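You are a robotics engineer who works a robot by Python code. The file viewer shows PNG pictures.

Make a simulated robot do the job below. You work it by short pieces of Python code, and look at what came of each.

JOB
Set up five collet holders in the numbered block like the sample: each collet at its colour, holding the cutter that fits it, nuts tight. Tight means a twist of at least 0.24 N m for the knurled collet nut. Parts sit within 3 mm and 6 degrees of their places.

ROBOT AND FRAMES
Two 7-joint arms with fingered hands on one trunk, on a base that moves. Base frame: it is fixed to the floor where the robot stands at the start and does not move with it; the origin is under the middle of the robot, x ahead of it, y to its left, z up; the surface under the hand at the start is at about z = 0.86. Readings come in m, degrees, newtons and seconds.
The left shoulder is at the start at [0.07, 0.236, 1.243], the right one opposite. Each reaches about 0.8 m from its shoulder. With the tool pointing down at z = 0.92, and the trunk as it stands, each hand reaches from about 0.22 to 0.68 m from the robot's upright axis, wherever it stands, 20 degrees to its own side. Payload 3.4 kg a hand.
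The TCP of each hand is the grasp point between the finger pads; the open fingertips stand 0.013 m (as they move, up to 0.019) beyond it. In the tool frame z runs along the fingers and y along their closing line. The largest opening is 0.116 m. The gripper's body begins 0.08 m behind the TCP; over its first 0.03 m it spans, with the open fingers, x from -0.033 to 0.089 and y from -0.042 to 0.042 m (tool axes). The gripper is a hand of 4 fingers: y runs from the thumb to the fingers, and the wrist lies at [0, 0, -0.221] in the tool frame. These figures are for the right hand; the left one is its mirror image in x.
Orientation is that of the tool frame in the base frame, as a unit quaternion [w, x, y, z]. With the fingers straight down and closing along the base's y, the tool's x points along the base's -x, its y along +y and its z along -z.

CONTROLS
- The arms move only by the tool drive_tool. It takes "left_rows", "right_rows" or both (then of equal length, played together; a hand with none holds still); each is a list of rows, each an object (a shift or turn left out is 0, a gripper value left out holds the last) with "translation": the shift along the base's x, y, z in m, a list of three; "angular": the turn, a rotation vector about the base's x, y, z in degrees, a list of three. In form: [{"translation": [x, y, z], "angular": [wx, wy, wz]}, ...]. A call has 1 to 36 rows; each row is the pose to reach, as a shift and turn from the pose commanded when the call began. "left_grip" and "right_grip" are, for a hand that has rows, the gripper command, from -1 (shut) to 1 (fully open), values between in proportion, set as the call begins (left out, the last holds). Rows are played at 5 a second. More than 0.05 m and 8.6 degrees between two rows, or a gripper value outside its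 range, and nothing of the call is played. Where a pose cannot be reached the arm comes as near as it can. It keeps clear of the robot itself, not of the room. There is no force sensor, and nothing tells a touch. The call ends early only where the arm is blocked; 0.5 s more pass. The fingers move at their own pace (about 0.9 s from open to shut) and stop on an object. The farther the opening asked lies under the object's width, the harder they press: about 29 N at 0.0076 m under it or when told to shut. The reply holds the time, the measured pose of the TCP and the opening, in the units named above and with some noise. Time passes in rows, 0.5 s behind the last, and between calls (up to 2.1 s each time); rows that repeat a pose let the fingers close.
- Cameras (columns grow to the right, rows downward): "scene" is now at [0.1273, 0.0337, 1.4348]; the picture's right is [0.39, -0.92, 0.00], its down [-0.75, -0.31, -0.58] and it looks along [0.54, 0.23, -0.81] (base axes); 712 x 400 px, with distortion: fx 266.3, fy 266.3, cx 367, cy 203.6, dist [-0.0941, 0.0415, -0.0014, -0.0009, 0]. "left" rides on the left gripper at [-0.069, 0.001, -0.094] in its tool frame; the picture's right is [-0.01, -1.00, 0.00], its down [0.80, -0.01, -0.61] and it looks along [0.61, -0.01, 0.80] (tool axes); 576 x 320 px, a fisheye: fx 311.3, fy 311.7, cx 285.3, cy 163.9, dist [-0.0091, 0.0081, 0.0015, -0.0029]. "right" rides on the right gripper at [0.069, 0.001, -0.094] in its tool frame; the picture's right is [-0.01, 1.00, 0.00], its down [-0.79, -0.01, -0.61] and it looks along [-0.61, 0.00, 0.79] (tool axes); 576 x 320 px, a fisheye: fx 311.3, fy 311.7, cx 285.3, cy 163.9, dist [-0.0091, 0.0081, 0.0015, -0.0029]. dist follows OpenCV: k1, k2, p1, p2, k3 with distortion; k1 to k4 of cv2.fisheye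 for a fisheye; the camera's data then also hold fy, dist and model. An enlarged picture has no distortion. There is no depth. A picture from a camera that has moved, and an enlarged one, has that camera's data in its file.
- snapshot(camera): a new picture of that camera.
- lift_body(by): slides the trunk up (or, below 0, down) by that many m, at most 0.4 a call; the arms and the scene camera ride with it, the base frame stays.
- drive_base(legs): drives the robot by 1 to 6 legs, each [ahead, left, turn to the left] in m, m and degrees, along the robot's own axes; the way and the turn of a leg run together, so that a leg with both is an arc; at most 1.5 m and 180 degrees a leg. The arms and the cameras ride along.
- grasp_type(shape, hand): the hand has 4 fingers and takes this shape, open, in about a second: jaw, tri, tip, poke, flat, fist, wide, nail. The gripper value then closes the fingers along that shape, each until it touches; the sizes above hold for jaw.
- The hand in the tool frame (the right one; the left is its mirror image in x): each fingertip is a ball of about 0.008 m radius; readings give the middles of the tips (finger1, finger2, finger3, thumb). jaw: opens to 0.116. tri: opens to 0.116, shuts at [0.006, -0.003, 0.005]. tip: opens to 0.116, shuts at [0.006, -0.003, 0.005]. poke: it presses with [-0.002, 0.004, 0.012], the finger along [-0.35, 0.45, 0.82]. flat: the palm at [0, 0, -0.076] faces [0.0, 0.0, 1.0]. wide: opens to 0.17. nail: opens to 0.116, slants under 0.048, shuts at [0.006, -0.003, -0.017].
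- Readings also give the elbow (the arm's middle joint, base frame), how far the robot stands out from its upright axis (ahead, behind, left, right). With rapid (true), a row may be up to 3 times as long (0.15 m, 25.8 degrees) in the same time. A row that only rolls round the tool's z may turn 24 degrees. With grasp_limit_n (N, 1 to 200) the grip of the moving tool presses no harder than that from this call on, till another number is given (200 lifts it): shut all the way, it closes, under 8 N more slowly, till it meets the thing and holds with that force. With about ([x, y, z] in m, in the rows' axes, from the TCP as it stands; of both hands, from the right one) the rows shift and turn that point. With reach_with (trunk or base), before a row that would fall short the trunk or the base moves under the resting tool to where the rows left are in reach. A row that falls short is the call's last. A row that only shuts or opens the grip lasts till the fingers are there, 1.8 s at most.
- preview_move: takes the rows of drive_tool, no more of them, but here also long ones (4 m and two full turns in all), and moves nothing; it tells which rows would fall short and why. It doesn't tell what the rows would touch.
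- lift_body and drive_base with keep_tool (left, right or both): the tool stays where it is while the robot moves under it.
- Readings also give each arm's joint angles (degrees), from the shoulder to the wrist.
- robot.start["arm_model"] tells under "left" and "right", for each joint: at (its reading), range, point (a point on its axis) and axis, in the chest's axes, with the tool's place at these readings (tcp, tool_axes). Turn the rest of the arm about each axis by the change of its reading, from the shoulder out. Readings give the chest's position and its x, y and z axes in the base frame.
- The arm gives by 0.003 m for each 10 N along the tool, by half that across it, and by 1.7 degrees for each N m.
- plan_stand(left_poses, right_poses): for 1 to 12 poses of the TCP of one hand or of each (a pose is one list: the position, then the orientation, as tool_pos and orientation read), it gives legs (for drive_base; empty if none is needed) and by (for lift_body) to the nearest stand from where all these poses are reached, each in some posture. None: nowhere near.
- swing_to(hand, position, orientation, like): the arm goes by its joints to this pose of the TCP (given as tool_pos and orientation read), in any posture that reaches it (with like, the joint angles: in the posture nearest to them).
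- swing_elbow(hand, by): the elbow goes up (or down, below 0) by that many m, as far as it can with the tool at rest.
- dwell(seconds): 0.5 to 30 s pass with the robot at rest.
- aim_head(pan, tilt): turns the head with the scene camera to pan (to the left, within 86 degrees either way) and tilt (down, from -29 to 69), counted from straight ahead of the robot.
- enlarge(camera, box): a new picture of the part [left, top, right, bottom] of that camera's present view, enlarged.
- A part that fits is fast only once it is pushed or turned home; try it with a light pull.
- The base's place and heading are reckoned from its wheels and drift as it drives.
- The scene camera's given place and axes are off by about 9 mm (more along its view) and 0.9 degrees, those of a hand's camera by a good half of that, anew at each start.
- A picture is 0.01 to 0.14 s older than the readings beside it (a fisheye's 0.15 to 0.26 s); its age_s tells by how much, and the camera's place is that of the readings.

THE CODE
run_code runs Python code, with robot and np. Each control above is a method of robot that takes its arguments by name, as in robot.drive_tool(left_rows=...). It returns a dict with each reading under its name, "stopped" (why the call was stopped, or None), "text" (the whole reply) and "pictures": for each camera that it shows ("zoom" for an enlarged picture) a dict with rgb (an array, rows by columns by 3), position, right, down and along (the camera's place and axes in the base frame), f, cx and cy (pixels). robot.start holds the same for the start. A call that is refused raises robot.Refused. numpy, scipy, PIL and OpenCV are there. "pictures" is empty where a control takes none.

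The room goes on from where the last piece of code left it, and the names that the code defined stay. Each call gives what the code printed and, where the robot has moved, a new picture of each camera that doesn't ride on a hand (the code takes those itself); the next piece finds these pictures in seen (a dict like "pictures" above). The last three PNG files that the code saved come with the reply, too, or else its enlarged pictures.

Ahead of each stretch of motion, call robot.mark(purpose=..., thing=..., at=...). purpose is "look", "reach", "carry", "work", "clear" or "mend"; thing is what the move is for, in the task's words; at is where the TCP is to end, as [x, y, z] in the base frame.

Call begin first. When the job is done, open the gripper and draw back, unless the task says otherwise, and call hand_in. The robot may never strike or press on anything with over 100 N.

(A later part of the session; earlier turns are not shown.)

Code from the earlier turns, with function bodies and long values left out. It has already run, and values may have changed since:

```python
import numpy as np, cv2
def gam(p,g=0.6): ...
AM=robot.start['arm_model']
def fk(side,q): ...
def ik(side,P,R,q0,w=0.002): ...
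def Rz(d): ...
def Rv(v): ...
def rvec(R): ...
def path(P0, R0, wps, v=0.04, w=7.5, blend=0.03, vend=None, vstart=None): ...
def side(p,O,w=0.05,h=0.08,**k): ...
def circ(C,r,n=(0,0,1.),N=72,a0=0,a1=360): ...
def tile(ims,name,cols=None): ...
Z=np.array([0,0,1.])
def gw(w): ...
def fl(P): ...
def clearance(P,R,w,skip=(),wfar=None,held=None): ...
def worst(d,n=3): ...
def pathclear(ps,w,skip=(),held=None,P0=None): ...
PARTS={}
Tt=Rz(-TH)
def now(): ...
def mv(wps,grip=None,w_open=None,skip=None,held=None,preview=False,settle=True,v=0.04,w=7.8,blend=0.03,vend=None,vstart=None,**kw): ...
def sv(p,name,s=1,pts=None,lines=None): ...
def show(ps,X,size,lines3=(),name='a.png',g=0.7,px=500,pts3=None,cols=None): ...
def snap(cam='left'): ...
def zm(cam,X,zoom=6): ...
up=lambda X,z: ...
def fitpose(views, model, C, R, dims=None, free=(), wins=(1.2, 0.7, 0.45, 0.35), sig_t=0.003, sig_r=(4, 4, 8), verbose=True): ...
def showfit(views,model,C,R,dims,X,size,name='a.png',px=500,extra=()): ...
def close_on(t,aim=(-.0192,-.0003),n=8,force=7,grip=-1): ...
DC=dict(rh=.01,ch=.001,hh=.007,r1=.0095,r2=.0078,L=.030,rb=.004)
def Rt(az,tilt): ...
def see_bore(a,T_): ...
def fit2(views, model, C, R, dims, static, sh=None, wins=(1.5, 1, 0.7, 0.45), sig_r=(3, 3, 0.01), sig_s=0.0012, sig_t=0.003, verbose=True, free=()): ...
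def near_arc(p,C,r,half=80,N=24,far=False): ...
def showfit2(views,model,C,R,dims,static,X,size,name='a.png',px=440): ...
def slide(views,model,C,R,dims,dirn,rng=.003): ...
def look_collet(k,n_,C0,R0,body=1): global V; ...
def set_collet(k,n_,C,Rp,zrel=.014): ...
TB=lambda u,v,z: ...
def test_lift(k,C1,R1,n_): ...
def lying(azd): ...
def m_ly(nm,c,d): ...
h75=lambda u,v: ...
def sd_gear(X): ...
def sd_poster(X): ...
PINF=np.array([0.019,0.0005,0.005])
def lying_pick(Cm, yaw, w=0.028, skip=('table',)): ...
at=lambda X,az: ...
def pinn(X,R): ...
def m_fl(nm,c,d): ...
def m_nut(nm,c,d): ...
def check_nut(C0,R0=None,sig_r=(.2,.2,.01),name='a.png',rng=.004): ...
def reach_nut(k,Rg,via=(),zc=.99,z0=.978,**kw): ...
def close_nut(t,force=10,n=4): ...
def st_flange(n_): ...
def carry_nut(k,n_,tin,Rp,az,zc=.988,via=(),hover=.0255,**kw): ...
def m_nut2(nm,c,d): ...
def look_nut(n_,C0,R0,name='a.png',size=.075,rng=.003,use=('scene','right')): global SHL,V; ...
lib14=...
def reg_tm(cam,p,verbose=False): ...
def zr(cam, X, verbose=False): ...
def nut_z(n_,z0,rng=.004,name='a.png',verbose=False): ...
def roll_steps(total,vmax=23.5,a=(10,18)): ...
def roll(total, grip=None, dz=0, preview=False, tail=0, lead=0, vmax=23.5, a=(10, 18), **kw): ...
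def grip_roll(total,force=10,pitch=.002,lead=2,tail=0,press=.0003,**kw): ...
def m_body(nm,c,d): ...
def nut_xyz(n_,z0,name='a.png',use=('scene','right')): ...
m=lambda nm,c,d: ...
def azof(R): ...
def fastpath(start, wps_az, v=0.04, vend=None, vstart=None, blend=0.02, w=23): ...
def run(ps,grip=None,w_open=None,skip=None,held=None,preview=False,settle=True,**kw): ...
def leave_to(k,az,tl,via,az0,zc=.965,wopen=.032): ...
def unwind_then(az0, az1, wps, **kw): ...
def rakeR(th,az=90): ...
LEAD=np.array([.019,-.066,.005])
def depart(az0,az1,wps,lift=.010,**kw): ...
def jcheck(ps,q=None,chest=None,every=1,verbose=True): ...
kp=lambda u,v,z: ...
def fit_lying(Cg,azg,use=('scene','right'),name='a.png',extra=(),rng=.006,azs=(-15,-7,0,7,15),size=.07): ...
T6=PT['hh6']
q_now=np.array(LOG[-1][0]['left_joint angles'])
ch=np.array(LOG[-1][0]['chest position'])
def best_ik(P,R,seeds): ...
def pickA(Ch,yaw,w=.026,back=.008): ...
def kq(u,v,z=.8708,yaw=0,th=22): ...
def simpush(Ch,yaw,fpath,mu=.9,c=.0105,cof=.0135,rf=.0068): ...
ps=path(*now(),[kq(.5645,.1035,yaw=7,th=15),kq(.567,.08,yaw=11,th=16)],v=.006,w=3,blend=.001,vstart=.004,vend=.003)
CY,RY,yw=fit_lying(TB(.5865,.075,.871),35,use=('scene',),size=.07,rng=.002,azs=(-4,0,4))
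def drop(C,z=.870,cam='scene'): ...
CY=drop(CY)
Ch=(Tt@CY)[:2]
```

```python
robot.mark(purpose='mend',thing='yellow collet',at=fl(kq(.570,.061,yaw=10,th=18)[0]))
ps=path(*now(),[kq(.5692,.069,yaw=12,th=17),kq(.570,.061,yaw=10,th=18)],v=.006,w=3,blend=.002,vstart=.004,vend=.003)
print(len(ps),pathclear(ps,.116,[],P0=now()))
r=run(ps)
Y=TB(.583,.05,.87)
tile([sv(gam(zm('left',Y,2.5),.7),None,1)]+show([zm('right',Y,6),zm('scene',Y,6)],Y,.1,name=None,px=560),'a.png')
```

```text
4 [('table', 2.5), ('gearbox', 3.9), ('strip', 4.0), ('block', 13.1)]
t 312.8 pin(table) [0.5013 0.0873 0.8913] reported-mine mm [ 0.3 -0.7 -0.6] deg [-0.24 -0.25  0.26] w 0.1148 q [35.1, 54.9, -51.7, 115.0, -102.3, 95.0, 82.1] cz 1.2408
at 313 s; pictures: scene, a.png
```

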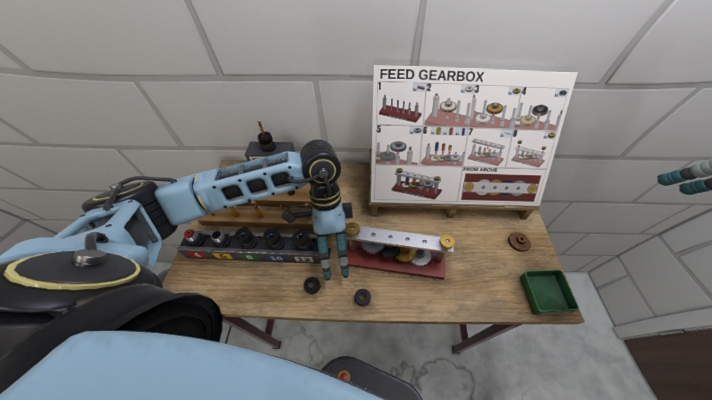

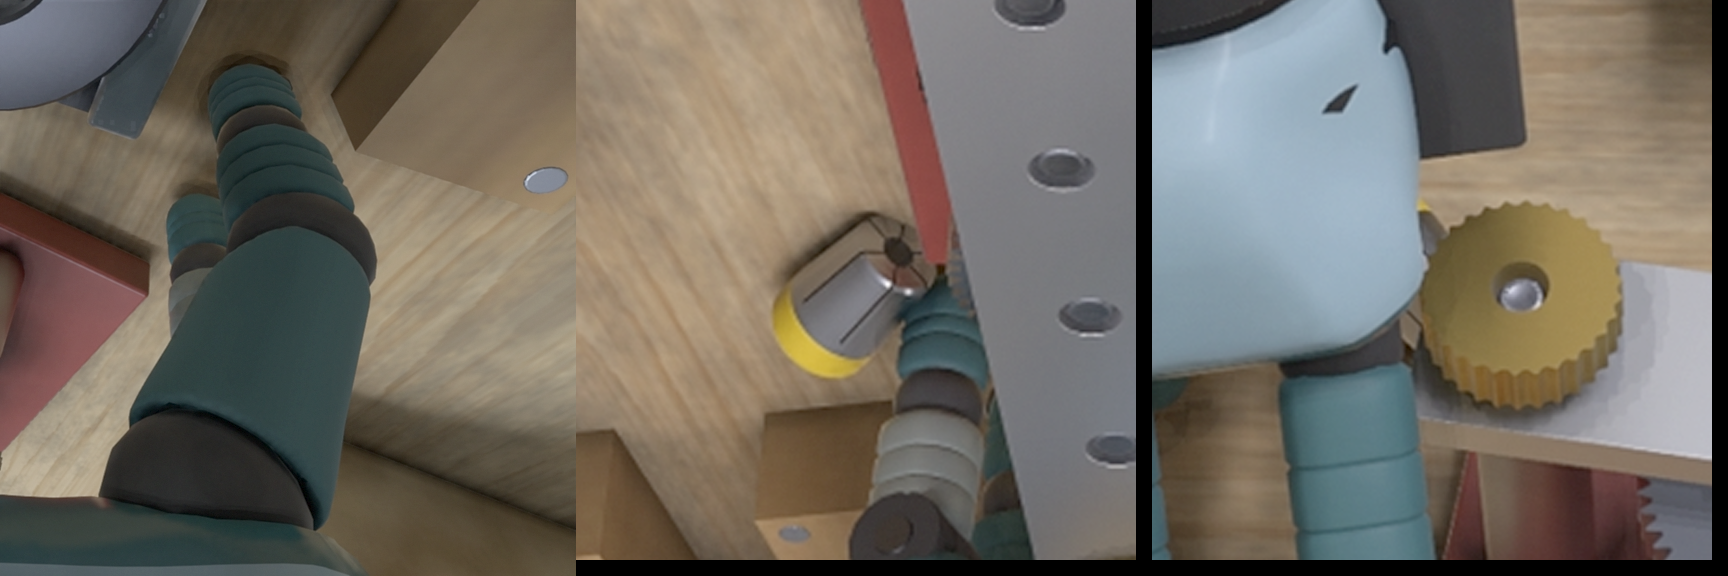

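```python
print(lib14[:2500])
CY,RY,yw=fit_lying(TB(.592,.060,.870),55,use=('right',),size=.09,rng=.006)
CY=drop(CY,cam='right'); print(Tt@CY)
b=zm('right',TB(.59,.06,.87),6); b2=zr('right',TB(.59,.06,.87),verbose=True)
L=[np.array([TB(.5815,.14,.86),TB(.5815,.1025,.86),TB(.617,.1025,.86),TB(.617,.1025,.8853),TB(.5815,.1025,.8853),TB(.5815,.14,.8853)]),circ(TB(.57,.061,.8708),.007)]
ims=show([b,b2],TB(.59,.075,.87),.1,lines3=L,name='b.png',px=600)
```

```text
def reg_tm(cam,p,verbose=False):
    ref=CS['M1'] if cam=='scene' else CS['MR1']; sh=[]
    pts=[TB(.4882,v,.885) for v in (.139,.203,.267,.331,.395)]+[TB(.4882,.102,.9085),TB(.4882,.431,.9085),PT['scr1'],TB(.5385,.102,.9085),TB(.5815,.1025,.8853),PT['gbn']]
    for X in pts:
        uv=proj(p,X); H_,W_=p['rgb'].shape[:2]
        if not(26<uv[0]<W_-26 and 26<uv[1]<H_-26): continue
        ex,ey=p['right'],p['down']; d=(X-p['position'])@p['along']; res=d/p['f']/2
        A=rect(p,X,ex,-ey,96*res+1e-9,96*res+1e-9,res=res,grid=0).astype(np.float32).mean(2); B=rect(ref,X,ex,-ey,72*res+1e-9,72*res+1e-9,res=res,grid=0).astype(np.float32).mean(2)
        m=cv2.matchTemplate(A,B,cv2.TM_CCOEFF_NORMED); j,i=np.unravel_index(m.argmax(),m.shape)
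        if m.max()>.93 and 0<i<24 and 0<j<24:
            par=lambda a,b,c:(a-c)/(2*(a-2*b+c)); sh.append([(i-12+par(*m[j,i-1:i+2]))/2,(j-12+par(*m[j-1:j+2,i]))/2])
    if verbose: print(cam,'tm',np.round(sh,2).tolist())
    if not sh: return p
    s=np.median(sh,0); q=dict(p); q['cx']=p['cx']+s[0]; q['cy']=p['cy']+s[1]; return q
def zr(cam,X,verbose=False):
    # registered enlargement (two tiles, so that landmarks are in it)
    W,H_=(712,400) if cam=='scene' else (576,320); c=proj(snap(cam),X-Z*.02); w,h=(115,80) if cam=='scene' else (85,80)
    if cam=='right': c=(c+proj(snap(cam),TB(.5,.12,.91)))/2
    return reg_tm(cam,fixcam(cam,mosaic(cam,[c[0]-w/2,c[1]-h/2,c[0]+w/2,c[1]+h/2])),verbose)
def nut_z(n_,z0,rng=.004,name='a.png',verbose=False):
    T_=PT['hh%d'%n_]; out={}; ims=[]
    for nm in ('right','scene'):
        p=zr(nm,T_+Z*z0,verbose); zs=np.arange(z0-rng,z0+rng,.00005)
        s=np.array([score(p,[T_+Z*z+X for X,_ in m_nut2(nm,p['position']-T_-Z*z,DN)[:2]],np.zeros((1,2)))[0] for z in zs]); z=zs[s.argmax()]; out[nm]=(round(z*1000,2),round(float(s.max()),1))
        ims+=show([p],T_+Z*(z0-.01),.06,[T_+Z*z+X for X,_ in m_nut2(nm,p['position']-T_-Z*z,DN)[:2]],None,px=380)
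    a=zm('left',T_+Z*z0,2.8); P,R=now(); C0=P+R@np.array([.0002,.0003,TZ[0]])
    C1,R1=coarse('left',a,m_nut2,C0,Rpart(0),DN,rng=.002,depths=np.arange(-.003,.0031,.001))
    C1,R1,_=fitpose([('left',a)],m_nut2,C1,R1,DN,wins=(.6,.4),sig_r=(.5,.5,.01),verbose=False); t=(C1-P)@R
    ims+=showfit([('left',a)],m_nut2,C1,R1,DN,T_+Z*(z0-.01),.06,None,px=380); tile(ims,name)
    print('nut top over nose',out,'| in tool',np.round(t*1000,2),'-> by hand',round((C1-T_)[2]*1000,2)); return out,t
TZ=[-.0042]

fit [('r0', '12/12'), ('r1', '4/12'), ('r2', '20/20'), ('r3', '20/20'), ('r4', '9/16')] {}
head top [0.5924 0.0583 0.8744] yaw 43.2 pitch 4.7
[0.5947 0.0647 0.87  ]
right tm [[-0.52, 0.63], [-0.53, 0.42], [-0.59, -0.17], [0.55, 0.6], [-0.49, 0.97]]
at 313 s; pictures: a.png, b.png
```

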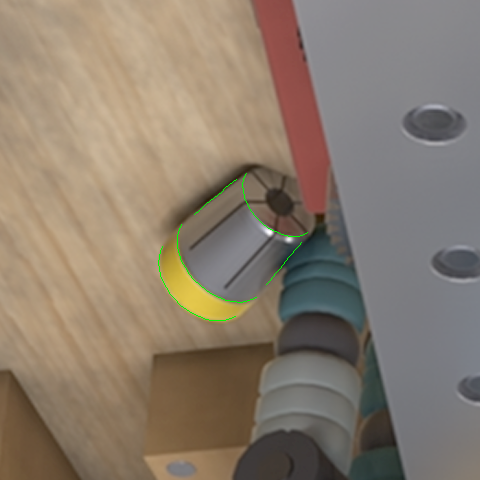

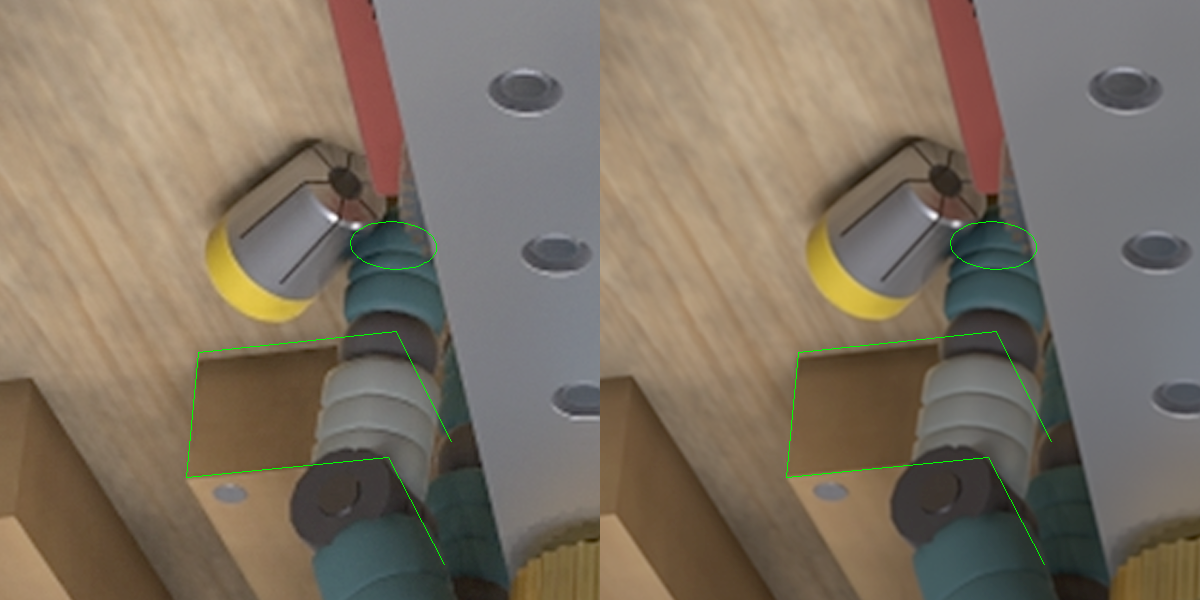

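```python
Ch=[.5935,.0625]; yw=44
for fp in ([(.570,.061),(.572,.05),(.58,.043),(.588,.039)],[(.570,.061),(.573,.05),(.582,.044),(.592,.04)],[(.570,.061),(.574,.052),(.584,.045),(.596,.04)],[(.570,.061),(.575,.054),(.585,.046),(.597,.041)],[(.570,.061),(.577,.054),(.586,.046),(.597,.041)]):
    print(fp[1:]); 
    for dC in ([0,0],[-.001,-.001],[.001,.001]): print('   ',[(tuple(a),b) for a,b in [(np.round(a,3).tolist(),b) for a,b in simpush(np.array(Ch)+dC,yw,fp)]])
for u_,v_ in ((.572,.056),(.574,.052),(.578,.049),(.584,.045),(.59,.042),(.596,.04),(.602,.038)):
    o=sorted([(worst(clearance(*kq(u_,v_,yaw=yw_,th=th_),.116,skip=['table']),1)[0][::-1],th_,yw_) for th_ in (18,22,26,30) for yw_ in range(-24,13,3)],reverse=True)[:4]
    print(u_,v_,o)
```

```text
[(0.572, 0.05), (0.58, 0.043), (0.588, 0.039)]
    [((0.592, 0.059), 72), ((0.596, 0.055), 88), ((0.602, 0.053), 97)]
    [((0.592, 0.057), 70), ((0.598, 0.052), 81), ((0.605, 0.049), 85)]
    [((0.592, 0.061), 73), ((0.595, 0.058), 93), ((0.6, 0.056), 107)]
[(0.573, 0.05), (0.582, 0.044), (0.592, 0.04)]
    [((0.593, 0.059), 72), ((0.599, 0.055), 84), ((0.608, 0.053), 91)]
    [((0.593, 0.057), 69), ((0.601, 0.052), 76), ((0.61, 0.049), 78)]
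    [((0.593, 0.061), 74), ((0.598, 0.058), 90), ((0.605, 0.056), 104)]
[(0.574, 0.052), (0.584, 0.045), (0.596, 0.04)]
    [((0.595, 0.059), 65), ((0.602, 0.056), 79), ((0.612, 0.052), 88)]
    [((0.595, 0.057), 62), ((0.604, 0.052), 70), ((0.615, 0.048), 72)]
    [((0.595, 0.061), 68), ((0.601, 0.058), 87), ((0.609, 0.056), 102)]
[(0.575, 0.054), (0.585, 0.046), (0.597, 0.041)]
    [((0.597, 0.06), 59), ((0.604, 0.056), 75), ((0.614, 0.052), 83)]
    [((0.596, 0.058), 56), ((0.605, 0.052), 65), ((0.617, 0.047), 66)]
    [((0.597, 0.062), 62), ((0.603, 0.059), 82), ((0.611, 0.056), 98)]
[(0.577, 0.054), (0.586, 0.046), (0.597, 0.041)]
    [((0.599, 0.059), 57), ((0.605, 0.055), 73), ((0.615, 0.052), 82)]
    [((0.599, 0.057), 53), ((0.606, 0.052), 64), ((0.617, 0.047), 65)]
    [((0.599, 0.062), 61), ((0.604, 0.058), 82), ((0.611, 0.056), 96)]
0.572 0.056 [((2.2, 'N12'), 30, -21), ((2.1, 'strip'), 18, 6), ((2.1, 'N12'), 26, -21), ((1.8, 'N12'), 22, -21)]
0.574 0.052 [((5.6, 'strip'), 30, -18), ((5.6, 'strip'), 26, -18), ((5.0, 'strip'), 30, -15), ((5.0, 'strip'), 26, -15)]
0.578 0.049 [((8.0, 'strip'), 30, -15), ((8.0, 'strip'), 26, -15), ((8.0, 'strip'), 22, -15), ((7.5, 'strip'), 30, -12)]
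0.584 0.045 [((10.5, 'N12'), 30, -15), ((10.2, 'N12'), 26, -15), ((8.9, 'gearbox'), 30, -12), ((8.0, 'N12'), 22, -15)]
0.59 0.042 [((8.8, 'gearbox'), 30, -15), ((7.9, 'gearbox'), 26, -15), ((5.9, 'gearbox'), 30, -12), ((4.9, 'gearbox'), 26, -12)]
0.596 0.04 [((7.6, 'gearbox'), 30, -15), ((6.6, 'gearbox'), 26, -15), ((4.2, 'gearbox'), 30, -12), ((3.8, 'N12'), 30, -18)]
0.602 0.038 [((5.1, 'gearbox'), 26, -15), ((4.8, 'gearbox'), 30, -15), ((4.4, 'N12'), 30, -18), ((3.8, 'N12'), 26, -18)]
at 313 s; pictures: none, as the robot has not moved
```

```python
best=[]
for y1 in (7,4,1):
  for y2 in (-2,-6,-10):
    for t1 in (22,26):
        wp=[kq(.5712,.055,yaw=y1,th=t1),kq(.574,.051,yaw=y2,th=28),kq(.579,.048,yaw=-14,th=28),kq(.586,.044,yaw=-15,th=28)]
        ps=path(*now(),wp,v=.005,w=3.5,blend=.001,vstart=.004,vend=.003); c=pathclear(ps,.116,['table'],P0=now()); best.append((c[0][1],y1,y2,t1,len(ps),c))
for b in sorted(best,reverse=True)[:5]: print(b)
_,y1,y2,t1,_,_=sorted(best,reverse=True)[0]
wp=[kq(.5712,.055,yaw=y1,th=t1),kq(.574,.051,yaw=y2,th=28),kq(.579,.048,yaw=-14,th=28),kq(.586,.044,yaw=-15,th=28)]
ps=path(*now(),wp,v=.005,w=3.5,blend=.001,vstart=.004,vend=.003); o=jcheck(ps)
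print([np.round(Tt@(P+R@LEAD),4).tolist() for P,R in ps])
print(simpush(Ch,44,[(Tt@(P+R@LEAD))[:2] for P,R in [now()]+ps])[-1])
```

```text
(1.9, 7, -2, 22, 10, [('strip', 1.9), ('gearbox', 2.5), ('N12', 10.1), ('block', 16.0)])
(1.7, 7, -6, 22, 10, [('strip', 1.7), ('gearbox', 2.7), ('N12', 10.1), ('block', 16.0)])
(1.6, 7, -10, 22, 10, [('strip', 1.6), ('gearbox', 2.7), ('N12', 10.1), ('block', 16.0)])
(1.4, 7, -2, 26, 11, [('strip', 1.4), ('gearbox', 2.8), ('N12', 10.1), ('block', 16.0)])
(1.4, 4, -2, 22, 10, [('strip', 1.4), ('gearbox', 3.9), ('N12', 10.1), ('block', 16.0)])
margins [102.  68.  91.  33.  64.   5.  94.] err [0. 0.] q end [ 45.  45. -56.  96. -98. 110.  52.]
[[0.5708, 0.0571, 0.8708], [0.5718, 0.0543, 0.8708], [0.5728, 0.053, 0.8707], [0.5736, 0.0517, 0.8707], [0.5747, 0.0506, 0.8708], [0.5763, 0.0497, 0.8708], [0.5777, 0.0488, 0.8708], [0.579, 0.048, 0.8708], [0.5829, 0.0457, 0.8708], [0.586, 0.044, 0.8708]]
(array([0.6037, 0.055 ]), 81)
at 313 s; pictures: none, as the robot has not moved
```

```python
wp=[kq(.5712,.055,yaw=6,th=21),kq(.574,.0505,yaw=-3,th=25),kq(.579,.047,yaw=-14,th=25),kq(.588,.042,yaw=-15,th=25)]
ps=path(*now(),wp,v=.005,w=3.8,blend=.001,vstart=.004,vend=.003); print(pathclear(ps,.116,['table'],P0=now())); o=jcheck(ps)
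print(simpush(Ch,44,[(Tt@(P+R@LEAD))[:2] for P,R in [now()]+ps])[-1])
robot.mark(purpose='mend',thing='yellow collet',at=fl(wp[-1][0]))
r=run(ps)
CY,RY,yw=fit_lying(TB(.606,.053,.870),76,use=('right',),size=.09,rng=.006,azs=(-24,-16,-8,0,8,16))
CY=drop(CY,z=.8705,cam='right'); print(Tt@CY)
```

```text
[('strip', 2.0), ('gearbox', 3.3), ('block', 10.4), ('N12', 10.5)]
margins [102.  69.  91.  32.  64.   7.  94.] err [0. 0.] q end [  45.   46.  -56.   99. -100.  108.   53.]
(array([0.6047, 0.0539]), 87)
t 315.5 pin(table) [0.5397 0.0941 0.8988] reported-mine mm [ 0.1 -1.2 -1.1] deg [-0.13  0.21  0.18] w 0.1148 q [50.7, 48.1, -64.2, 99.1, -95.4, 104.0, 54.4] cz 1.2389
fit [('r0', '12/12'), ('r1', '2/12'), ('r2', '15/20'), ('r3', '16/20'), ('r4', '16/16')] {}
head top [0.6047 0.0388 0.8787] yaw 65.4 pitch 0.8
[0.6093 0.0504 0.8705]
at 316 s; pictures: scene, a.png
```

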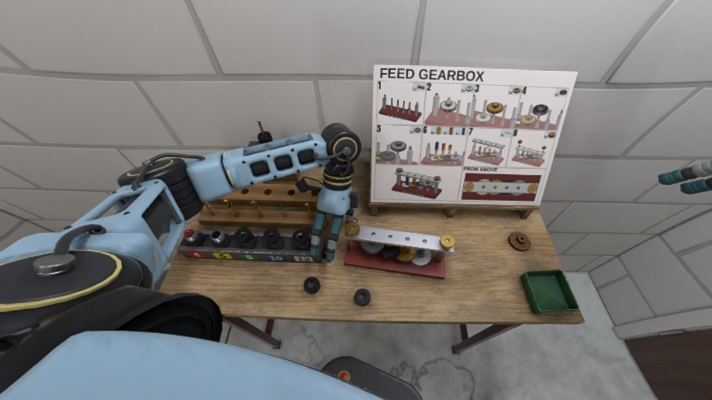

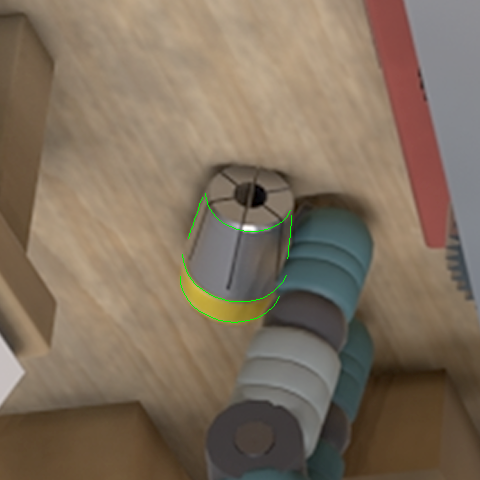

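```python
Ch=np.array([.609,.0505]); yw=66
def poseA(Ch,yw,az,back=.008,z=.8702,th=0):
    hd=Rz(yw)@[1,0,0.]; R=Rt(az,0)@Rv([th,0,0]); X=Tt.T@(np.r_[Ch,z]-hd*back); return X-R@PINF,R
for az_ in (66,72,78,84):
    print(az_,[worst(clearance(*poseA(Ch,yw,az_,back=b_),w_,skip=['table']),2) for b_,w_ in ((.006,.025),(.009,.025),(.009,.016))])
# insertion pose
for tl in (-90,-84,-96):
  for az_ in (-20,-10,0,10):
    R=Rt(az_,tl); P=T6+Z*.011-R@PINF
    b=best_ik(P,R,[np.r_[q_now[:6],-55]]); print(tl,az_,worst(clearance(P,R,.025,skip=['Hhole6']),2),np.round(b[2]),round(b[0],1))
```

```text
66 [[('strip', -1.0), ('gearbox', 15.4)], [('strip', 1.4), ('gearbox', 12.5)], [('strip', 2.5), ('gearbox', 13.2)]]
72 [[('strip', 0.9), ('gearbox', 12.4)], [('strip', 3.4), ('gearbox', 9.7)], [('strip', 4.2), ('gearbox', 10.4)]]
78 [[('strip', 3.5), ('gearbox', 9.3)], [('strip', 6.3), ('gearbox', 6.6)], [('strip', 6.5), ('gearbox', 7.9)]]
84 [[('gearbox', 6.5), ('strip', 6.8)], [('gearbox', 4.0), ('strip', 9.8)], [('gearbox', 5.8), ('strip', 9.5)]]
-90 -20 [('K4', -1.7), ('Hhole4', -1.4)] [  14.  101. -110.  119.  -94.  -95. -109.] 0.0
-90 -10 [('Hhole4', 6.8), ('K4', 7.7)] [  83.  147. -147.  128. -124.  -43.  -96.] 27.2
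-90 0 [('N8', 5.5), ('Hhole8', 13.3)] [   2.   94.  -96.  129.  -75. -105. -122.] 0.0
-90 10 [('N8', -1.8), ('Hhole8', 6.3)] [ -66.  147.  -12.  144. -164.  111.   96.] 90.7
-84 -20 [('K4', 0.2), ('Hhole4', 1.7)] [  72.  129. -147.  123. -115.  -58. -101.] 0.0
-84 -10 [('Hhole4', 8.7), ('K4', 8.8)] [  62.  118. -147.  129.  -94.  -72. -116.] 0.0
-84 0 [('N8', 5.9), ('Hhole8', 14.3)] [  10.   99. -104.  133.  -72.  -98. -121.] 0.0
-84 10 [('N8', -0.8), ('K8', 8.3)] [ -66.  147.  -12.  144. -164.  108.   94.] 81.1
-96 -20 [('Hhole4', -4.2), ('K4', -2.8)] [  90.  147. -147.  118. -145.  -50.  -77.] 26.9
-96 -10 [('Hhole4', 5.2), ('K4', 6.8)] [  -1.   93.  -95.  119.  -85. -106. -116.] 0.0
-96 0 [('N8', 5.2), ('Hhole8', 12.3)] [  -6.   89.  -88.  124.  -77. -111. -122.] 0.0
-96 10 [('N8', -2.2), ('Hhole8', 4.7)] [ -66.  147.  -13.  144. -164.  114.   98.] 101.4
at 316 s; pictures: none, as the robot has not moved
```

```python
for tl in (-90,-85,-80):
    print(tl,[(az_,)+worst(clearance(T6+Z*.011-Rt(az_,tl)@PINF,Rt(az_,tl),.025,skip=['Hhole6']),1)[0] for az_ in range(-130,20,10)])
Pp,Rp_=poseA(Ch,yw,78); qp=best_ik(Pp,Rp_,[q_now])[2]; print(np.round(qp))
pf=lambda u,v,z,az,tl:(TB(u,v,z)-Rt(az,tl)@PINF,Rt(az,tl))
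def trial(name,wps):
    ps=path(Pp,Rp_,wps,v=.028,w=6,blend=.02); print(name,len(ps),pathclear(ps,.016,['table','Hhole6'],P0=(Pp,Rp_))); o=jcheck(ps,q=qp); print('   max step',np.round(np.abs(np.diff(o[:,:7],axis=0)).max(0)))
    return ps,o
t6=Tt@T6
psA,oA=trial('az0',[pf(.606,.043,.99,78,0),pf(.60,.12,1.0,20,-25),pf(.58,.25,1.0,0,-60),pf(t6[0],t6[1],.99,-4,-88),pf(t6[0],t6[1],.95,-4,-88)])
psB,oB=trial('az-90',[pf(.606,.043,.99,78,0),pf(.60,.12,1.0,0,0),pf(.58,.22,1.0,-80,-25),pf(t6[0],t6[1],.99,-90,-85),pf(t6[0],t6[1],.95,-90,-85)])
print(np.round(oA[::3,:7])); print(np.round(oB[::3,:7]))
```

```text
-90 [(-130, 'K4', -5.5), (-120, 'K4', -4.8), (-110, 'K4', -3.3), (-100, 'K4', 3.6), (-90, 'Hhole4', 7.8), (-80, 'K4', 3.1), (-70, 'K4', -3.6), (-60, 'K4', -4.8), (-50, 'K4', -5.5), (-40, 'K4', -7.8), (-30, 'K4', -7.8), (-20, 'K4', -1.7), (-10, 'Hhole4', 6.8), (0, 'N8', 5.5), (10, 'N8', -1.8)]
-85 [(-130, 'K4', -3.3), (-120, 'K4', -0.1), (-110, 'K4', 1.6), (-100, 'K4', 7.2), (-90, 'K4', 11.8), (-80, 'K4', 6.8), (-70, 'K4', 1.4), (-60, 'K4', -0.1), (-50, 'K4', -3.3), (-40, 'K4', -4.7), (-30, 'K4', -4.7), (-20, 'K4', -0.1), (-10, 'Hhole4', 8.4), (0, 'N8', 5.8), (10, 'N8', -1.0)]
-80 [(-130, 'K4', -0.6), (-120, 'K4', 4.2), (-110, 'K4', 6.7), (-100, 'K4', 11.7), (-90, 'K4', 16.0), (-80, 'K4', 11.5), (-70, 'K4', 6.6), (-60, 'K4', 4.1), (-50, 'K4', -0.5), (-40, 'K4', -1.6), (-30, 'K4', -1.6), (-20, 'K4', 1.9), (-10, 'K4', 9.6), (0, 'N8', 6.2), (10, 'N8', 0.1)]
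[  43.   50.  -58.  103. -119.   90.   55.]
az0 29 [('strip', 6.8), ('N8', 11.0), ('gearbox', 11.4), ('Hhole4', 14.3)]
margins [41.  0.  0.  0.  0.  8. 47.] err [55.7 18.2] q end [  57.  106. -147.  129.  -84.  -90. -121.]
   max step [60. 32. 64.  7. 71. 62. 89.]
az-90 44 [('strip', 6.8), ('gearbox', 11.4), ('K4', 12.8), ('Hhole4', 13.2)]
margins [15.  0. 21. 17. 47.  0.  0.] err [26.6 10.7] q end [ 154.  147. -126.   82.  -58.  115. -172.]
   max step [27.  8. 19.  6.  9. 12. 13.]
[[  44.   50.  -57.  105. -117.   92.   55.]
 [  51.   52.  -52.  110. -110.  102.   58.]
 [  55.   53.  -53.  114. -111.  107.   47.]
 [  57.   57.  -56.  120. -116.  107.   33.]
 [  57.   62.  -59.  127. -121.  105.   19.]
 [  55.   73.  -61.  137. -129.   98.    8.]
 [ 123.   88. -139.  144. -143.   82.    5.]
 [ 115.  147. -140.  144. -164.   32.  -46.]
 [  89.  147. -123.  144. -164.   11.  -36.]
 [  59.  111. -147.  132.  -87.  -85. -121.]]
[[  44.   50.  -57.  105. -117.   92.   55.]
 [  51.   52.  -52.  110. -110.  103.   58.]
 [  54.   54.  -51.  111. -106.  105.   43.]
 [  54.   57.  -51.  112. -105.  104.   24.]
 [  54.   60.  -51.  112. -103.  103.    5.]
 [  55.   62.  -51.  113. -102.  102.  -14.]
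 [  53.   68.  -51.  116. -101.   97.  -33.]
 [  49.   79.  -49.  123.  -97.   86.  -52.]
 [  47.   91.  -50.  126.  -91.   73.  -74.]
 [  47.  101.  -54.  127.  -81.   62. -100.]
 [  49.  107.  -60.  126.  -70.   57. -129.]
 [  59.  116.  -79.  120.  -45.   53. -167.]
 [ 125.  131. -123.  108.  -57.   84. -172.]
 [ 155.  147. -124.   92.  -63.  114. -172.]
 [ 154.  147. -125.   83.  -57.  115. -172.]]
at 316 s; pictures: none, as the robot has not moved
```

```python
rg=np.array(AM['left']['range']); rng_=np.random.default_rng(0)
def all_ik(P,R,n=40,c=None):
    S=[]; c=ch if c is None else c
    for i in range(n):
        s=np.r_[40,90,-60,110,rng_.uniform(-160,160),rng_.uniform(-110,110),rng_.uniform(-170,170)]
        q,e,ea=ik('left',P-c,R,s)
        if e<.001 and ea<.5: S.append(q)
    return S
for az_,tl in ((270,-85),(-4,-86)):
    P,R=pf(t6[0],t6[1],.95,az_,tl); S=all_ik(P,R); S.sort(key=lambda q:(round(q[4]/90),q[0]))
    print(az_)
    for q in S[::max(1,len(S)//10)]: print('  ',np.round(q),'elbow',np.round(Tt@(fk('left',q)[2][3]+ch),3))
```

```text
270
   [   6.   95.  -76.   72. -160.  -99.  -63.] elbow [0.37  0.458 1.239]
   [  13.   95.  -82.   72. -161.  -99.  -62.] elbow [0.367 0.459 1.239]
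   [  23.   95.  -90.   72. -162.  -99.  -62.] elbow [0.365 0.46  1.237]
   [ 13.  95. -82.  72.  19.  99. 118.] elbow [0.368 0.459 1.239]
   [ 16.  95. -85.  72.  19.  99. 118.] elbow [0.366 0.459 1.238]
   [ 20.  95. -88.  72.  18.  99. 118.] elbow [0.365 0.46  1.238]
   [ 23.  95. -91.  72.  18.  99. 118.] elbow [0.364 0.46  1.237]
   [ 28.  95. -95.  72.  18.  99. 119.] elbow [0.363 0.46  1.237]
   [ 131.  125. -147.   72.  152. -102.  -28.] elbow [0.261 0.456 1.128]
   [ 131.  125. -147.   72.  152. -102.  -28.] elbow [0.261 0.456 1.128]
-4
   [  -5.   99.  -91.  131.  -76. -100. -118.] elbow [0.363 0.46  1.258]
   [   2.   99.  -97.  131.  -76.  -99. -119.] elbow [0.359 0.462 1.258]
   [  10.  100. -105.  131.  -77.  -98. -119.] elbow [0.353 0.464 1.259]
   [  11.  100. -106.  131.  -77.  -98. -119.] elbow [0.352 0.464 1.259]
   [  14.  100. -109.  131.  -78.  -97. -119.] elbow [0.35  0.465 1.259]
   [  17.  100. -111.  131.  -78.  -97. -119.] elbow [0.348 0.465 1.259]
   [-66. -12.  36. 131. -23.  25. 140.] elbow [0.026 0.258 1.109]
   [   5.  100. -100.  131.  103.   99.   61.] elbow [0.356 0.462 1.259]
   [  10.  100. -105.  131.  103.   98.   61.] elbow [0.353 0.464 1.259]
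   [  13.  100. -107.  131.  103.   98.   61.] elbow [0.351 0.464 1.259]
   [  13.  100. -108.  131.  103.   97.   61.] elbow [0.35  0.465 1.259]
   [  16.  100. -111.  131.  102.   97.   61.] elbow [0.348 0.465 1.259]
   [  21.  100. -115.  131.  102.   96.   61.] elbow [0.344 0.466 1.26 ]
at 316 s; pictures: none, as the robot has not moved
```

```python
qe=ik('left',pf(t6[0],t6[1],.99,270,-85)[0]-ch,Rt(270,-85),[20,95,-88,72,18,99,118])[0]
qs_=ik('left',pf(.606,.043,.99,78,0)[0]-ch,Rt(78,0),qp)[0]; print(np.round(qs_),np.round(qe))
for f in np.linspace(0,1,9):
    q=qs_+(qe-qs_)*f; P,R,_=fk('left',q); P=P+ch
    print(round(f,2),np.round(Tt@(P+R@PINF),3),'z axis',np.round(Tt@R[:,2],2),'x axis',np.round(Tt@R[:,0],2),'rel',np.round(np.linalg.norm(rvec(R@Rp_.T))),worst(clearance(P,R,.016),1))
```

```text
[  54.   51.  -51.  110. -108.  105.   58.] [ 21. 102. -86.  79.  18.  98. 121.]
0.0 [0.606 0.043 0.99 ] z axis [ 0. -0. -1.] x axis [-0.21 -0.98  0.  ] rel 0.0 [('poster', 29.9)]
0.12 [0.553 0.086 0.947] z axis [-0.34  0.03 -0.94] x axis [-0.   -1.   -0.03] rel 23.0 [('N12', 5.4)]
0.25 [0.502 0.124 0.929] z axis [-0.63 -0.03 -0.78] x axis [ 0.22 -0.96 -0.15] rel 48.0 [('N12', -15.1)]
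0.38 [0.464 0.154 0.929] z axis [-0.82 -0.16 -0.56] x axis [ 0.4  -0.85 -0.34] rel 72.0 [('N10', -15.1)]
0.5 [0.443 0.178 0.94 ] z axis [-0.87 -0.36 -0.33] x axis [ 0.49 -0.67 -0.56] rel 97.0 [('N10', -6.8)]
0.62 [0.441 0.201 0.953] z axis [-0.79 -0.59 -0.15] x axis [ 0.47 -0.44 -0.76] rel 121.0 [('N8', -13.5)]
0.75 [0.456 0.231 0.965] z axis [-0.59 -0.8  -0.05] x axis [ 0.36 -0.21 -0.91] rel 145.0 [('Hhole6', 2.4)]
0.88 [0.482 0.273 0.976] z axis [-0.32 -0.95 -0.04] x axis [ 0.19 -0.03 -0.98] rel 168.0 [('K4', 0.5)]
1.0 [0.513 0.331 0.99 ] z axis [-0.   -1.   -0.09] x axis [-0.    0.09 -1.  ] rel 171.0 [('Hhole6', 44.4)]
at 316 s; pictures: none, as the robot has not moved
```

```python
ORI=[fk('left',qs_+(qe-qs_)*f)[1] for f in np.linspace(0,1,9)]
PARTS['yellow']=[(TB(.607,.046,.8805),.0105),(TB(.600,.031,.879),.009)]
P,R=now()
c1=path(P,R,[kq(.584,.044,.880,yaw=-15,th=25),kq(.59,.058,.945,yaw=-14,th=14)],v=.025,blend=.006,vstart=.005,vend=.02)
print(len(c1),pathclear(c1,.116,['table'],P0=(P,R)))
Ph,Rh_=poseA(Ch,yw,78,back=.008)
c2=path(*c1[-1],[(up(Ph,.975)+Tt.T@np.array([-.01,.004,0]),Rh_),(Ph+Z*.024,Rh_)],v=.022,blend=.015,vstart=.012,vend=.005)
print(len(c2))
for i,p_ in enumerate(c2): print(i,np.round(Tt@p_[0],3),[worst(clearance(*p_,w_),1)[0] for w_ in (.116,.08,.05,.026)])
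o=jcheck(c1+c2)
```

```text
4 [('yellow', -2.7), ('gearbox', 9.4), ('N12', 11.0), ('strip', 11.4)]
9
0 [0.546 0.087 0.968] [('N12', 24.5), ('N12', 18.6), ('N12', 16.4), ('N12', 17.5)]
1 [0.564 0.08  0.97 ] [('N12', 21.1), ('N12', 20.2), ('gearbox', 18.2), ('gearbox', 18.1)]
2 [0.582 0.073 0.972] [('gearbox', 18.9), ('gearbox', 14.8), ('gearbox', 16.9), ('gearbox', 20.2)]
3 [0.599 0.066 0.969] [('gearbox', 11.1), ('gearbox', 13.4), ('gearbox', 19.6), ('gearbox', 24.0)]
4 [0.603 0.064 0.95 ] [('gearbox', 9.5), ('gearbox', 9.5), ('gearbox', 14.1), ('gearbox', 15.3)]
5 [0.606 0.063 0.931] [('gearbox', 6.4), ('gearbox', 6.9), ('gearbox', 7.6), ('gearbox', 9.3)]
6 [0.608 0.063 0.916] [('gearbox', 2.4), ('gearbox', 2.6), ('gearbox', 4.6), ('gearbox', 9.0)]
7 [0.609 0.062 0.906] [('gearbox', 2.3), ('gearbox', 2.7), ('gearbox', 5.3), ('gearbox', 10.3)]
8 [0.61  0.062 0.899] [('gearbox', 2.6), ('gearbox', 3.2), ('gearbox', 7.1), ('yellow', 9.0)]
margins [114.  72.  83.  27.  51.  10. 111.] err [0. 0.] q end [  51.   53.  -64.  106. -113.   90.   57.]
at 316 s; pictures: none, as the robot has not moved
```

```python
robot.mark(purpose='mend',thing='yellow collet',at=fl(Ph))
r=run(c1,settle=False); r=run(c2,grip=gw(.026))
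Y=TB(.606,.042,.87); a=zm('left',Y,3)
CY,RY,yw=fit_lying(TB(.609,.0505,.8705),66,use=('right',),extra=[('left',a)],size=.07,rng=.003,azs=(-8,0,8))
```

```text
t 317.0 pin(table) [0.5367 0.1102 0.961 ] reported-mine mm [-2.   0.8 -2.4] deg [ 0.14  0.03 -0.05] w 0.1148 q [52.9, 58.6, -58.8, 117.0, -94.8, 103.7, 62.1] cz 1.2389
t 319.3 pin(table) [0.6138 0.0801 0.8942] reported-mine mm [-0.7  0.2 -0.3] deg [-0.27 -0.05  0.36] w 0.0256 q [50.5, 52.3, -63.4, 106.1, -113.8, 90.2, 58.2] cz 1.2389
fit [('r0', '11/12'), ('r1', '2/12'), ('r2', '16/20'), ('r3', '15/20'), ('r4', '13/16'), ('l0', '3/12'), ('l1', '8/12'), ('l2', '9/20'), ('l3', '8/20')] {}
head top [0.6101 0.0514 0.8699] yaw 66.2 pitch 2.4
at 319 s; pictures: scene, a.png
```

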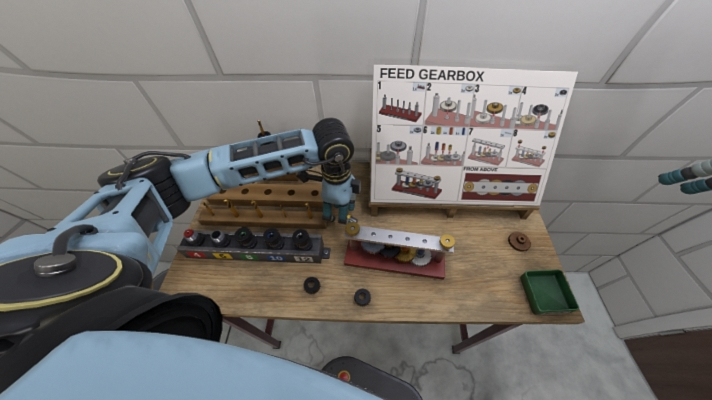

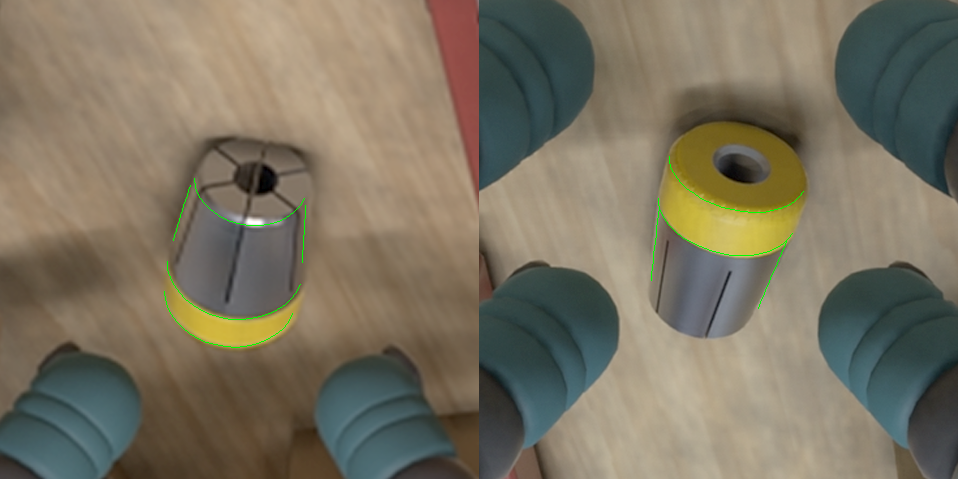

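```python
Ch=(Tt@CY)[:2]
Pg,Rg=poseA(Ch,yw,71,back=.011,z=.8693)
print(worst(clearance(Pg,Rg,.026,skip=['yellow']),4))
r=mv([(Pg+Z*.008,Rg),(Pg,Rg)],v=.009,w=3,vstart=.005,vend=.003,blend=.003)
a=zm('left',Y,3)
CY2,RY2,yw2=fit_lying(CY,yw,use=('right',),extra=[('left',a)],size=.07,rng=.001,azs=(0,))
P,R=now(); print('pinch point in tool',(CY2-RY2[:,2]*.011-P)@R)
Cx,Rx,_=fitpose([('left',a)],m_ly,CY2,RY2,DC,wins=(1,.6,.4),sig_r=(3,3,3)); print('left only',(Cx-Rx[:,2]*.011-P)@R)
b=zr('right',Y); tips=np.array(r['left_fingertips']); print(tips)
tile([side(b,CY2-RY2[:,2]*.011,.07,.05,res=.0001,grid=.005)],'b.png')
```

```text
[('table', 1.0), ('strip', 3.5), ('gearbox', 9.2), ('poster', 17.0)]
t 320.9 pin(table) [0.6182 0.077  0.8693] reported-mine mm [-1.1  0.2  0.1] deg [-0.21 -0.06  0.05] w 0.0257 q [49.4, 50.9, -65.6, 103.1, -115.8, 87.1, 50.2] cz 1.2396
fit [('r0', '12/12'), ('r1', '12/12'), ('r2', '7/20'), ('r3', '10/20'), ('r4', '2/16'), ('l0', '5/12'), ('l1', '12/12'), ('l2', '19/20'), ('l3', '13/20')] {}
head top [0.6103 0.0499 0.8703] yaw 65.3 pitch -1.8
pinch point in tool [0.0204 0.0001 0.0037]
fit [('l0', '5/12'), ('l1', '0/12'), ('l2', '9/20'), ('l3', '9/20')] {}
left only [ 0.0128 -0.     -0.0026]
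[[-0.0193  0.0209  0.0039]
 [ 0.0192  0.0217  0.0049]
 [ 0.0189 -0.0205  0.005 ]
 [-0.0184 -0.0206  0.004 ]]
at 321 s; pictures: scene, a.png, b.png
```

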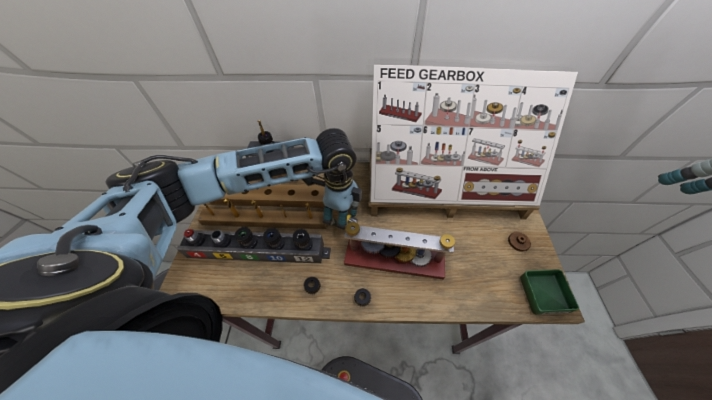

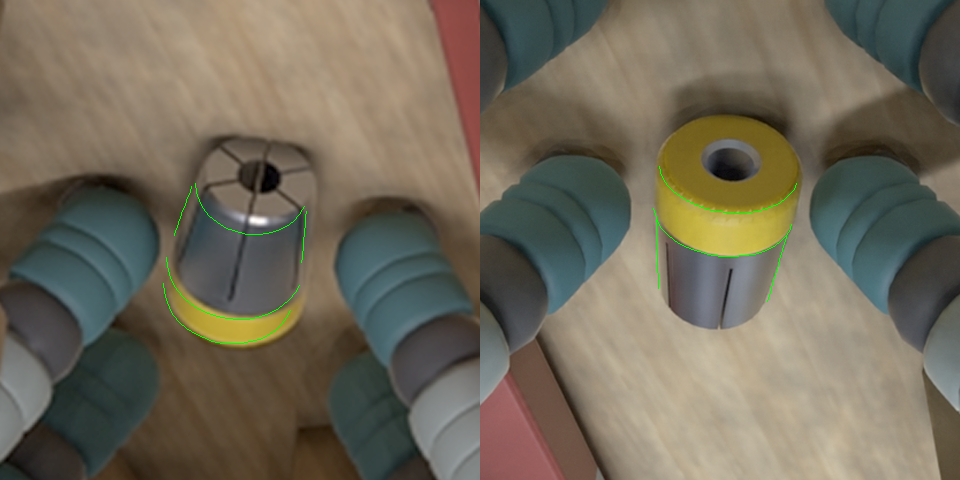

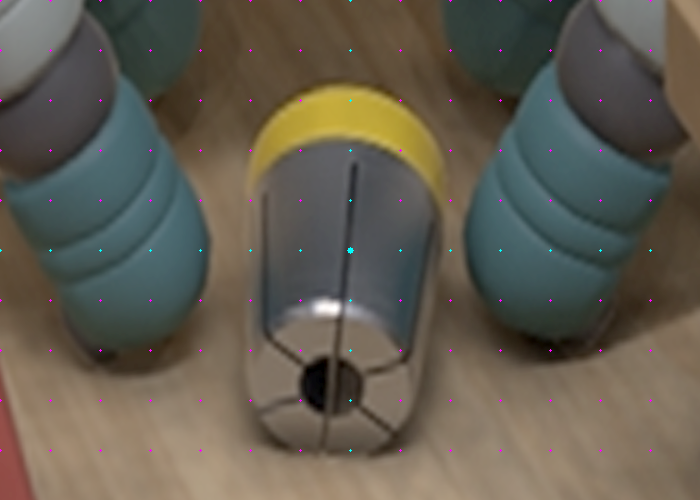

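```python
r=close_on((.0195,-.001),aim=(.019,0),n=7,force=7.5); print(r['left_fingertips'])
P,R=now(); PARTS.pop('yellow')
r=run([(P+Z*z_,R) for z_ in (.002,.006,.012,.016)],settle=False); print(r['left_fingertips'])
Cg=CY+Z*.016; a=zm('left',Cg-RY[:,2]*.011,3)
CY2,RY2,yw2=fit_lying(Cg,69,use=('right',),extra=[('left',a)],size=.07,rng=.002,azs=(-3,0,3))
P,R=now(); print('pinch point in tool',(CY2-RY2[:,2]*.011-P)@R, 'axis in tool',RY2[:,2]@R)
b=zr('right',Y); tile([side(b,CY2-RY2[:,2]*.011,.07,.05,res=.0001,grid=.005)],'b.png')
```

```text
closed t 322.9 near gap -4.1 far gap 14.6 mid [-0.0183  0.0014  0.0042]
[[-0.0187, 0.0073, 0.0043], [0.0186, 0.0158, 0.0048], [0.0179, -0.0148, 0.0041], [-0.0179, -0.0046, 0.004]]
t 324.2 pin(table) [0.619  0.0762 0.8853] reported-mine mm [ 0.3 -0.7 -0.8] deg [-0.16 -0.22  0.12] w 0.0044 q [50.6, 51.4, -64.7, 104.4, -114.6, 89.0, 50.6] cz 1.2395
[[-0.0187, 0.0073, 0.0043], [0.0188, 0.0149, 0.0037], [0.0179, -0.0148, 0.0041], [-0.0179, -0.0046, 0.004]]
fit [('r0', '0/12'), ('r1', '0/12'), ('r2', '8/20'), ('r3', '7/20'), ('r4', '9/16'), ('l0', '5/12'), ('l1', '4/12'), ('l2', '4/20'), ('l3', '13/20')] {}
head top [0.6102 0.0499 0.886 ] yaw 66.6 pitch 2.1
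pinch point in tool [0.0199 0.0009 0.0047] axis in tool [-0.9964 -0.0768 -0.0359]
at 324 s; pictures: scene, a.png, b.png
```

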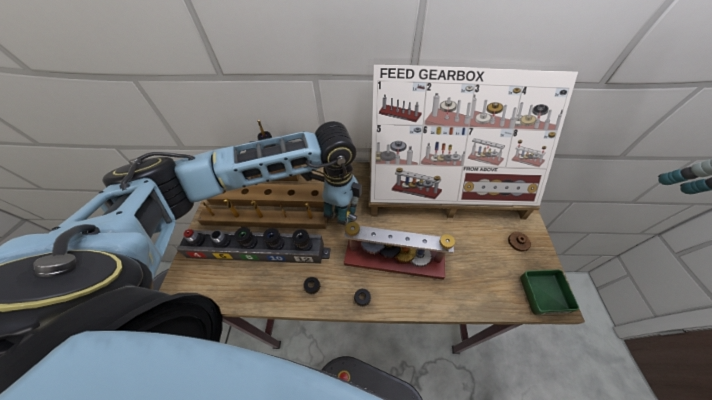

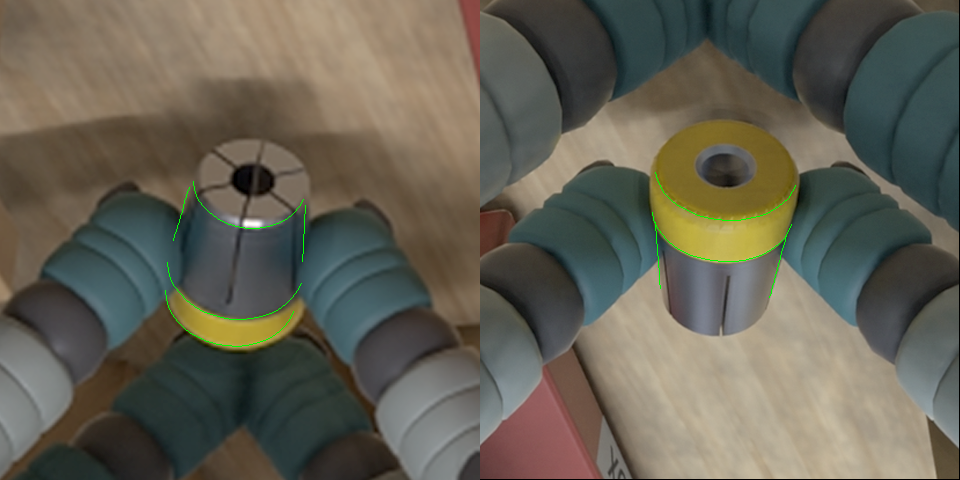

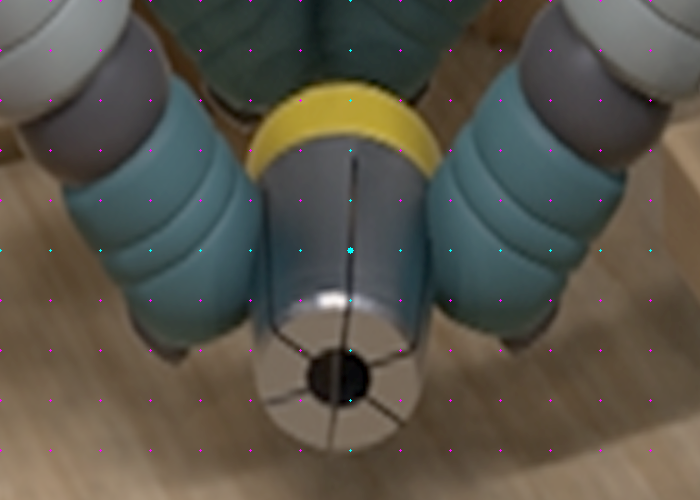

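```python
P,R=now(); YT=(CY2-P)@R; YR=R.T@RY2
robot.mark(purpose='mend',thing='yellow collet',at=fl(up(P,.975)))
r=mv([(up(P,.93),R),(up(P,.975)+Tt.T@np.array([-.008,.012,0]),R)],v=.022,vstart=.006,vend=.008,w_open=.016,skip=['table'])
print(r['left_fingertips'])
def held_y(name='a.png',use=('right',),size=.07):
    global YT,YR
    P,R=now(); C=P+R@YT; Rc=R@YR; X=C-Rc[:,2]*.011; a=zm('left',X,3); VV=[('left',a)]
    C1,R1,_=fitpose(VV,m_ly,C,Rc,DC,wins=(.9,.6,.4),sig_r=(1.5,1.5,1.5),sig_t=.0007)
    print('head in tool',np.round((C1-P)@R*1000,2),'was',np.round(YT*1000,2),'axis',np.round(R1[:,2]@R,3),'was',np.round(YR[:,2],3))
    ims=showfit(VV,m_ly,C,Rc,DC,X,size,None,px=480)+show([zm(nm,X,6) for nm in use],X,size,name=None,px=480); tile(ims,name); return C1,R1
held_y()
```

```text
clear [('strip', 11.7), ('gearbox', 15.8), ('poster', 16.8), ('rack', 25.2)]
t 326.0 pin(table) [0.611  0.0882 0.97  ] reported-mine mm [-0.1 -1.9 -0. ] deg [-0.09 -0.11  0.07] w 0.0044 q [56.6, 55.8, -58.9, 112.5, -106.1, 98.9, 53.1] cz 1.2395
[[-0.0187, 0.0073, 0.0043], [0.0188, 0.0149, 0.0037], [0.0179, -0.0148, 0.0041], [-0.0179, -0.0046, 0.004]]
fit [('l0', '1/12'), ('l1', '4/12'), ('l2', '7/20'), ('l3', '13/20')] {}
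head in tool [ 3.08 -0.31 -1.95] was [8.93 0.02 4.29] axis [-0.998 -0.059 -0.03 ] was [-0.996 -0.077 -0.036]
at 326 s; pictures: scene, a.png
```

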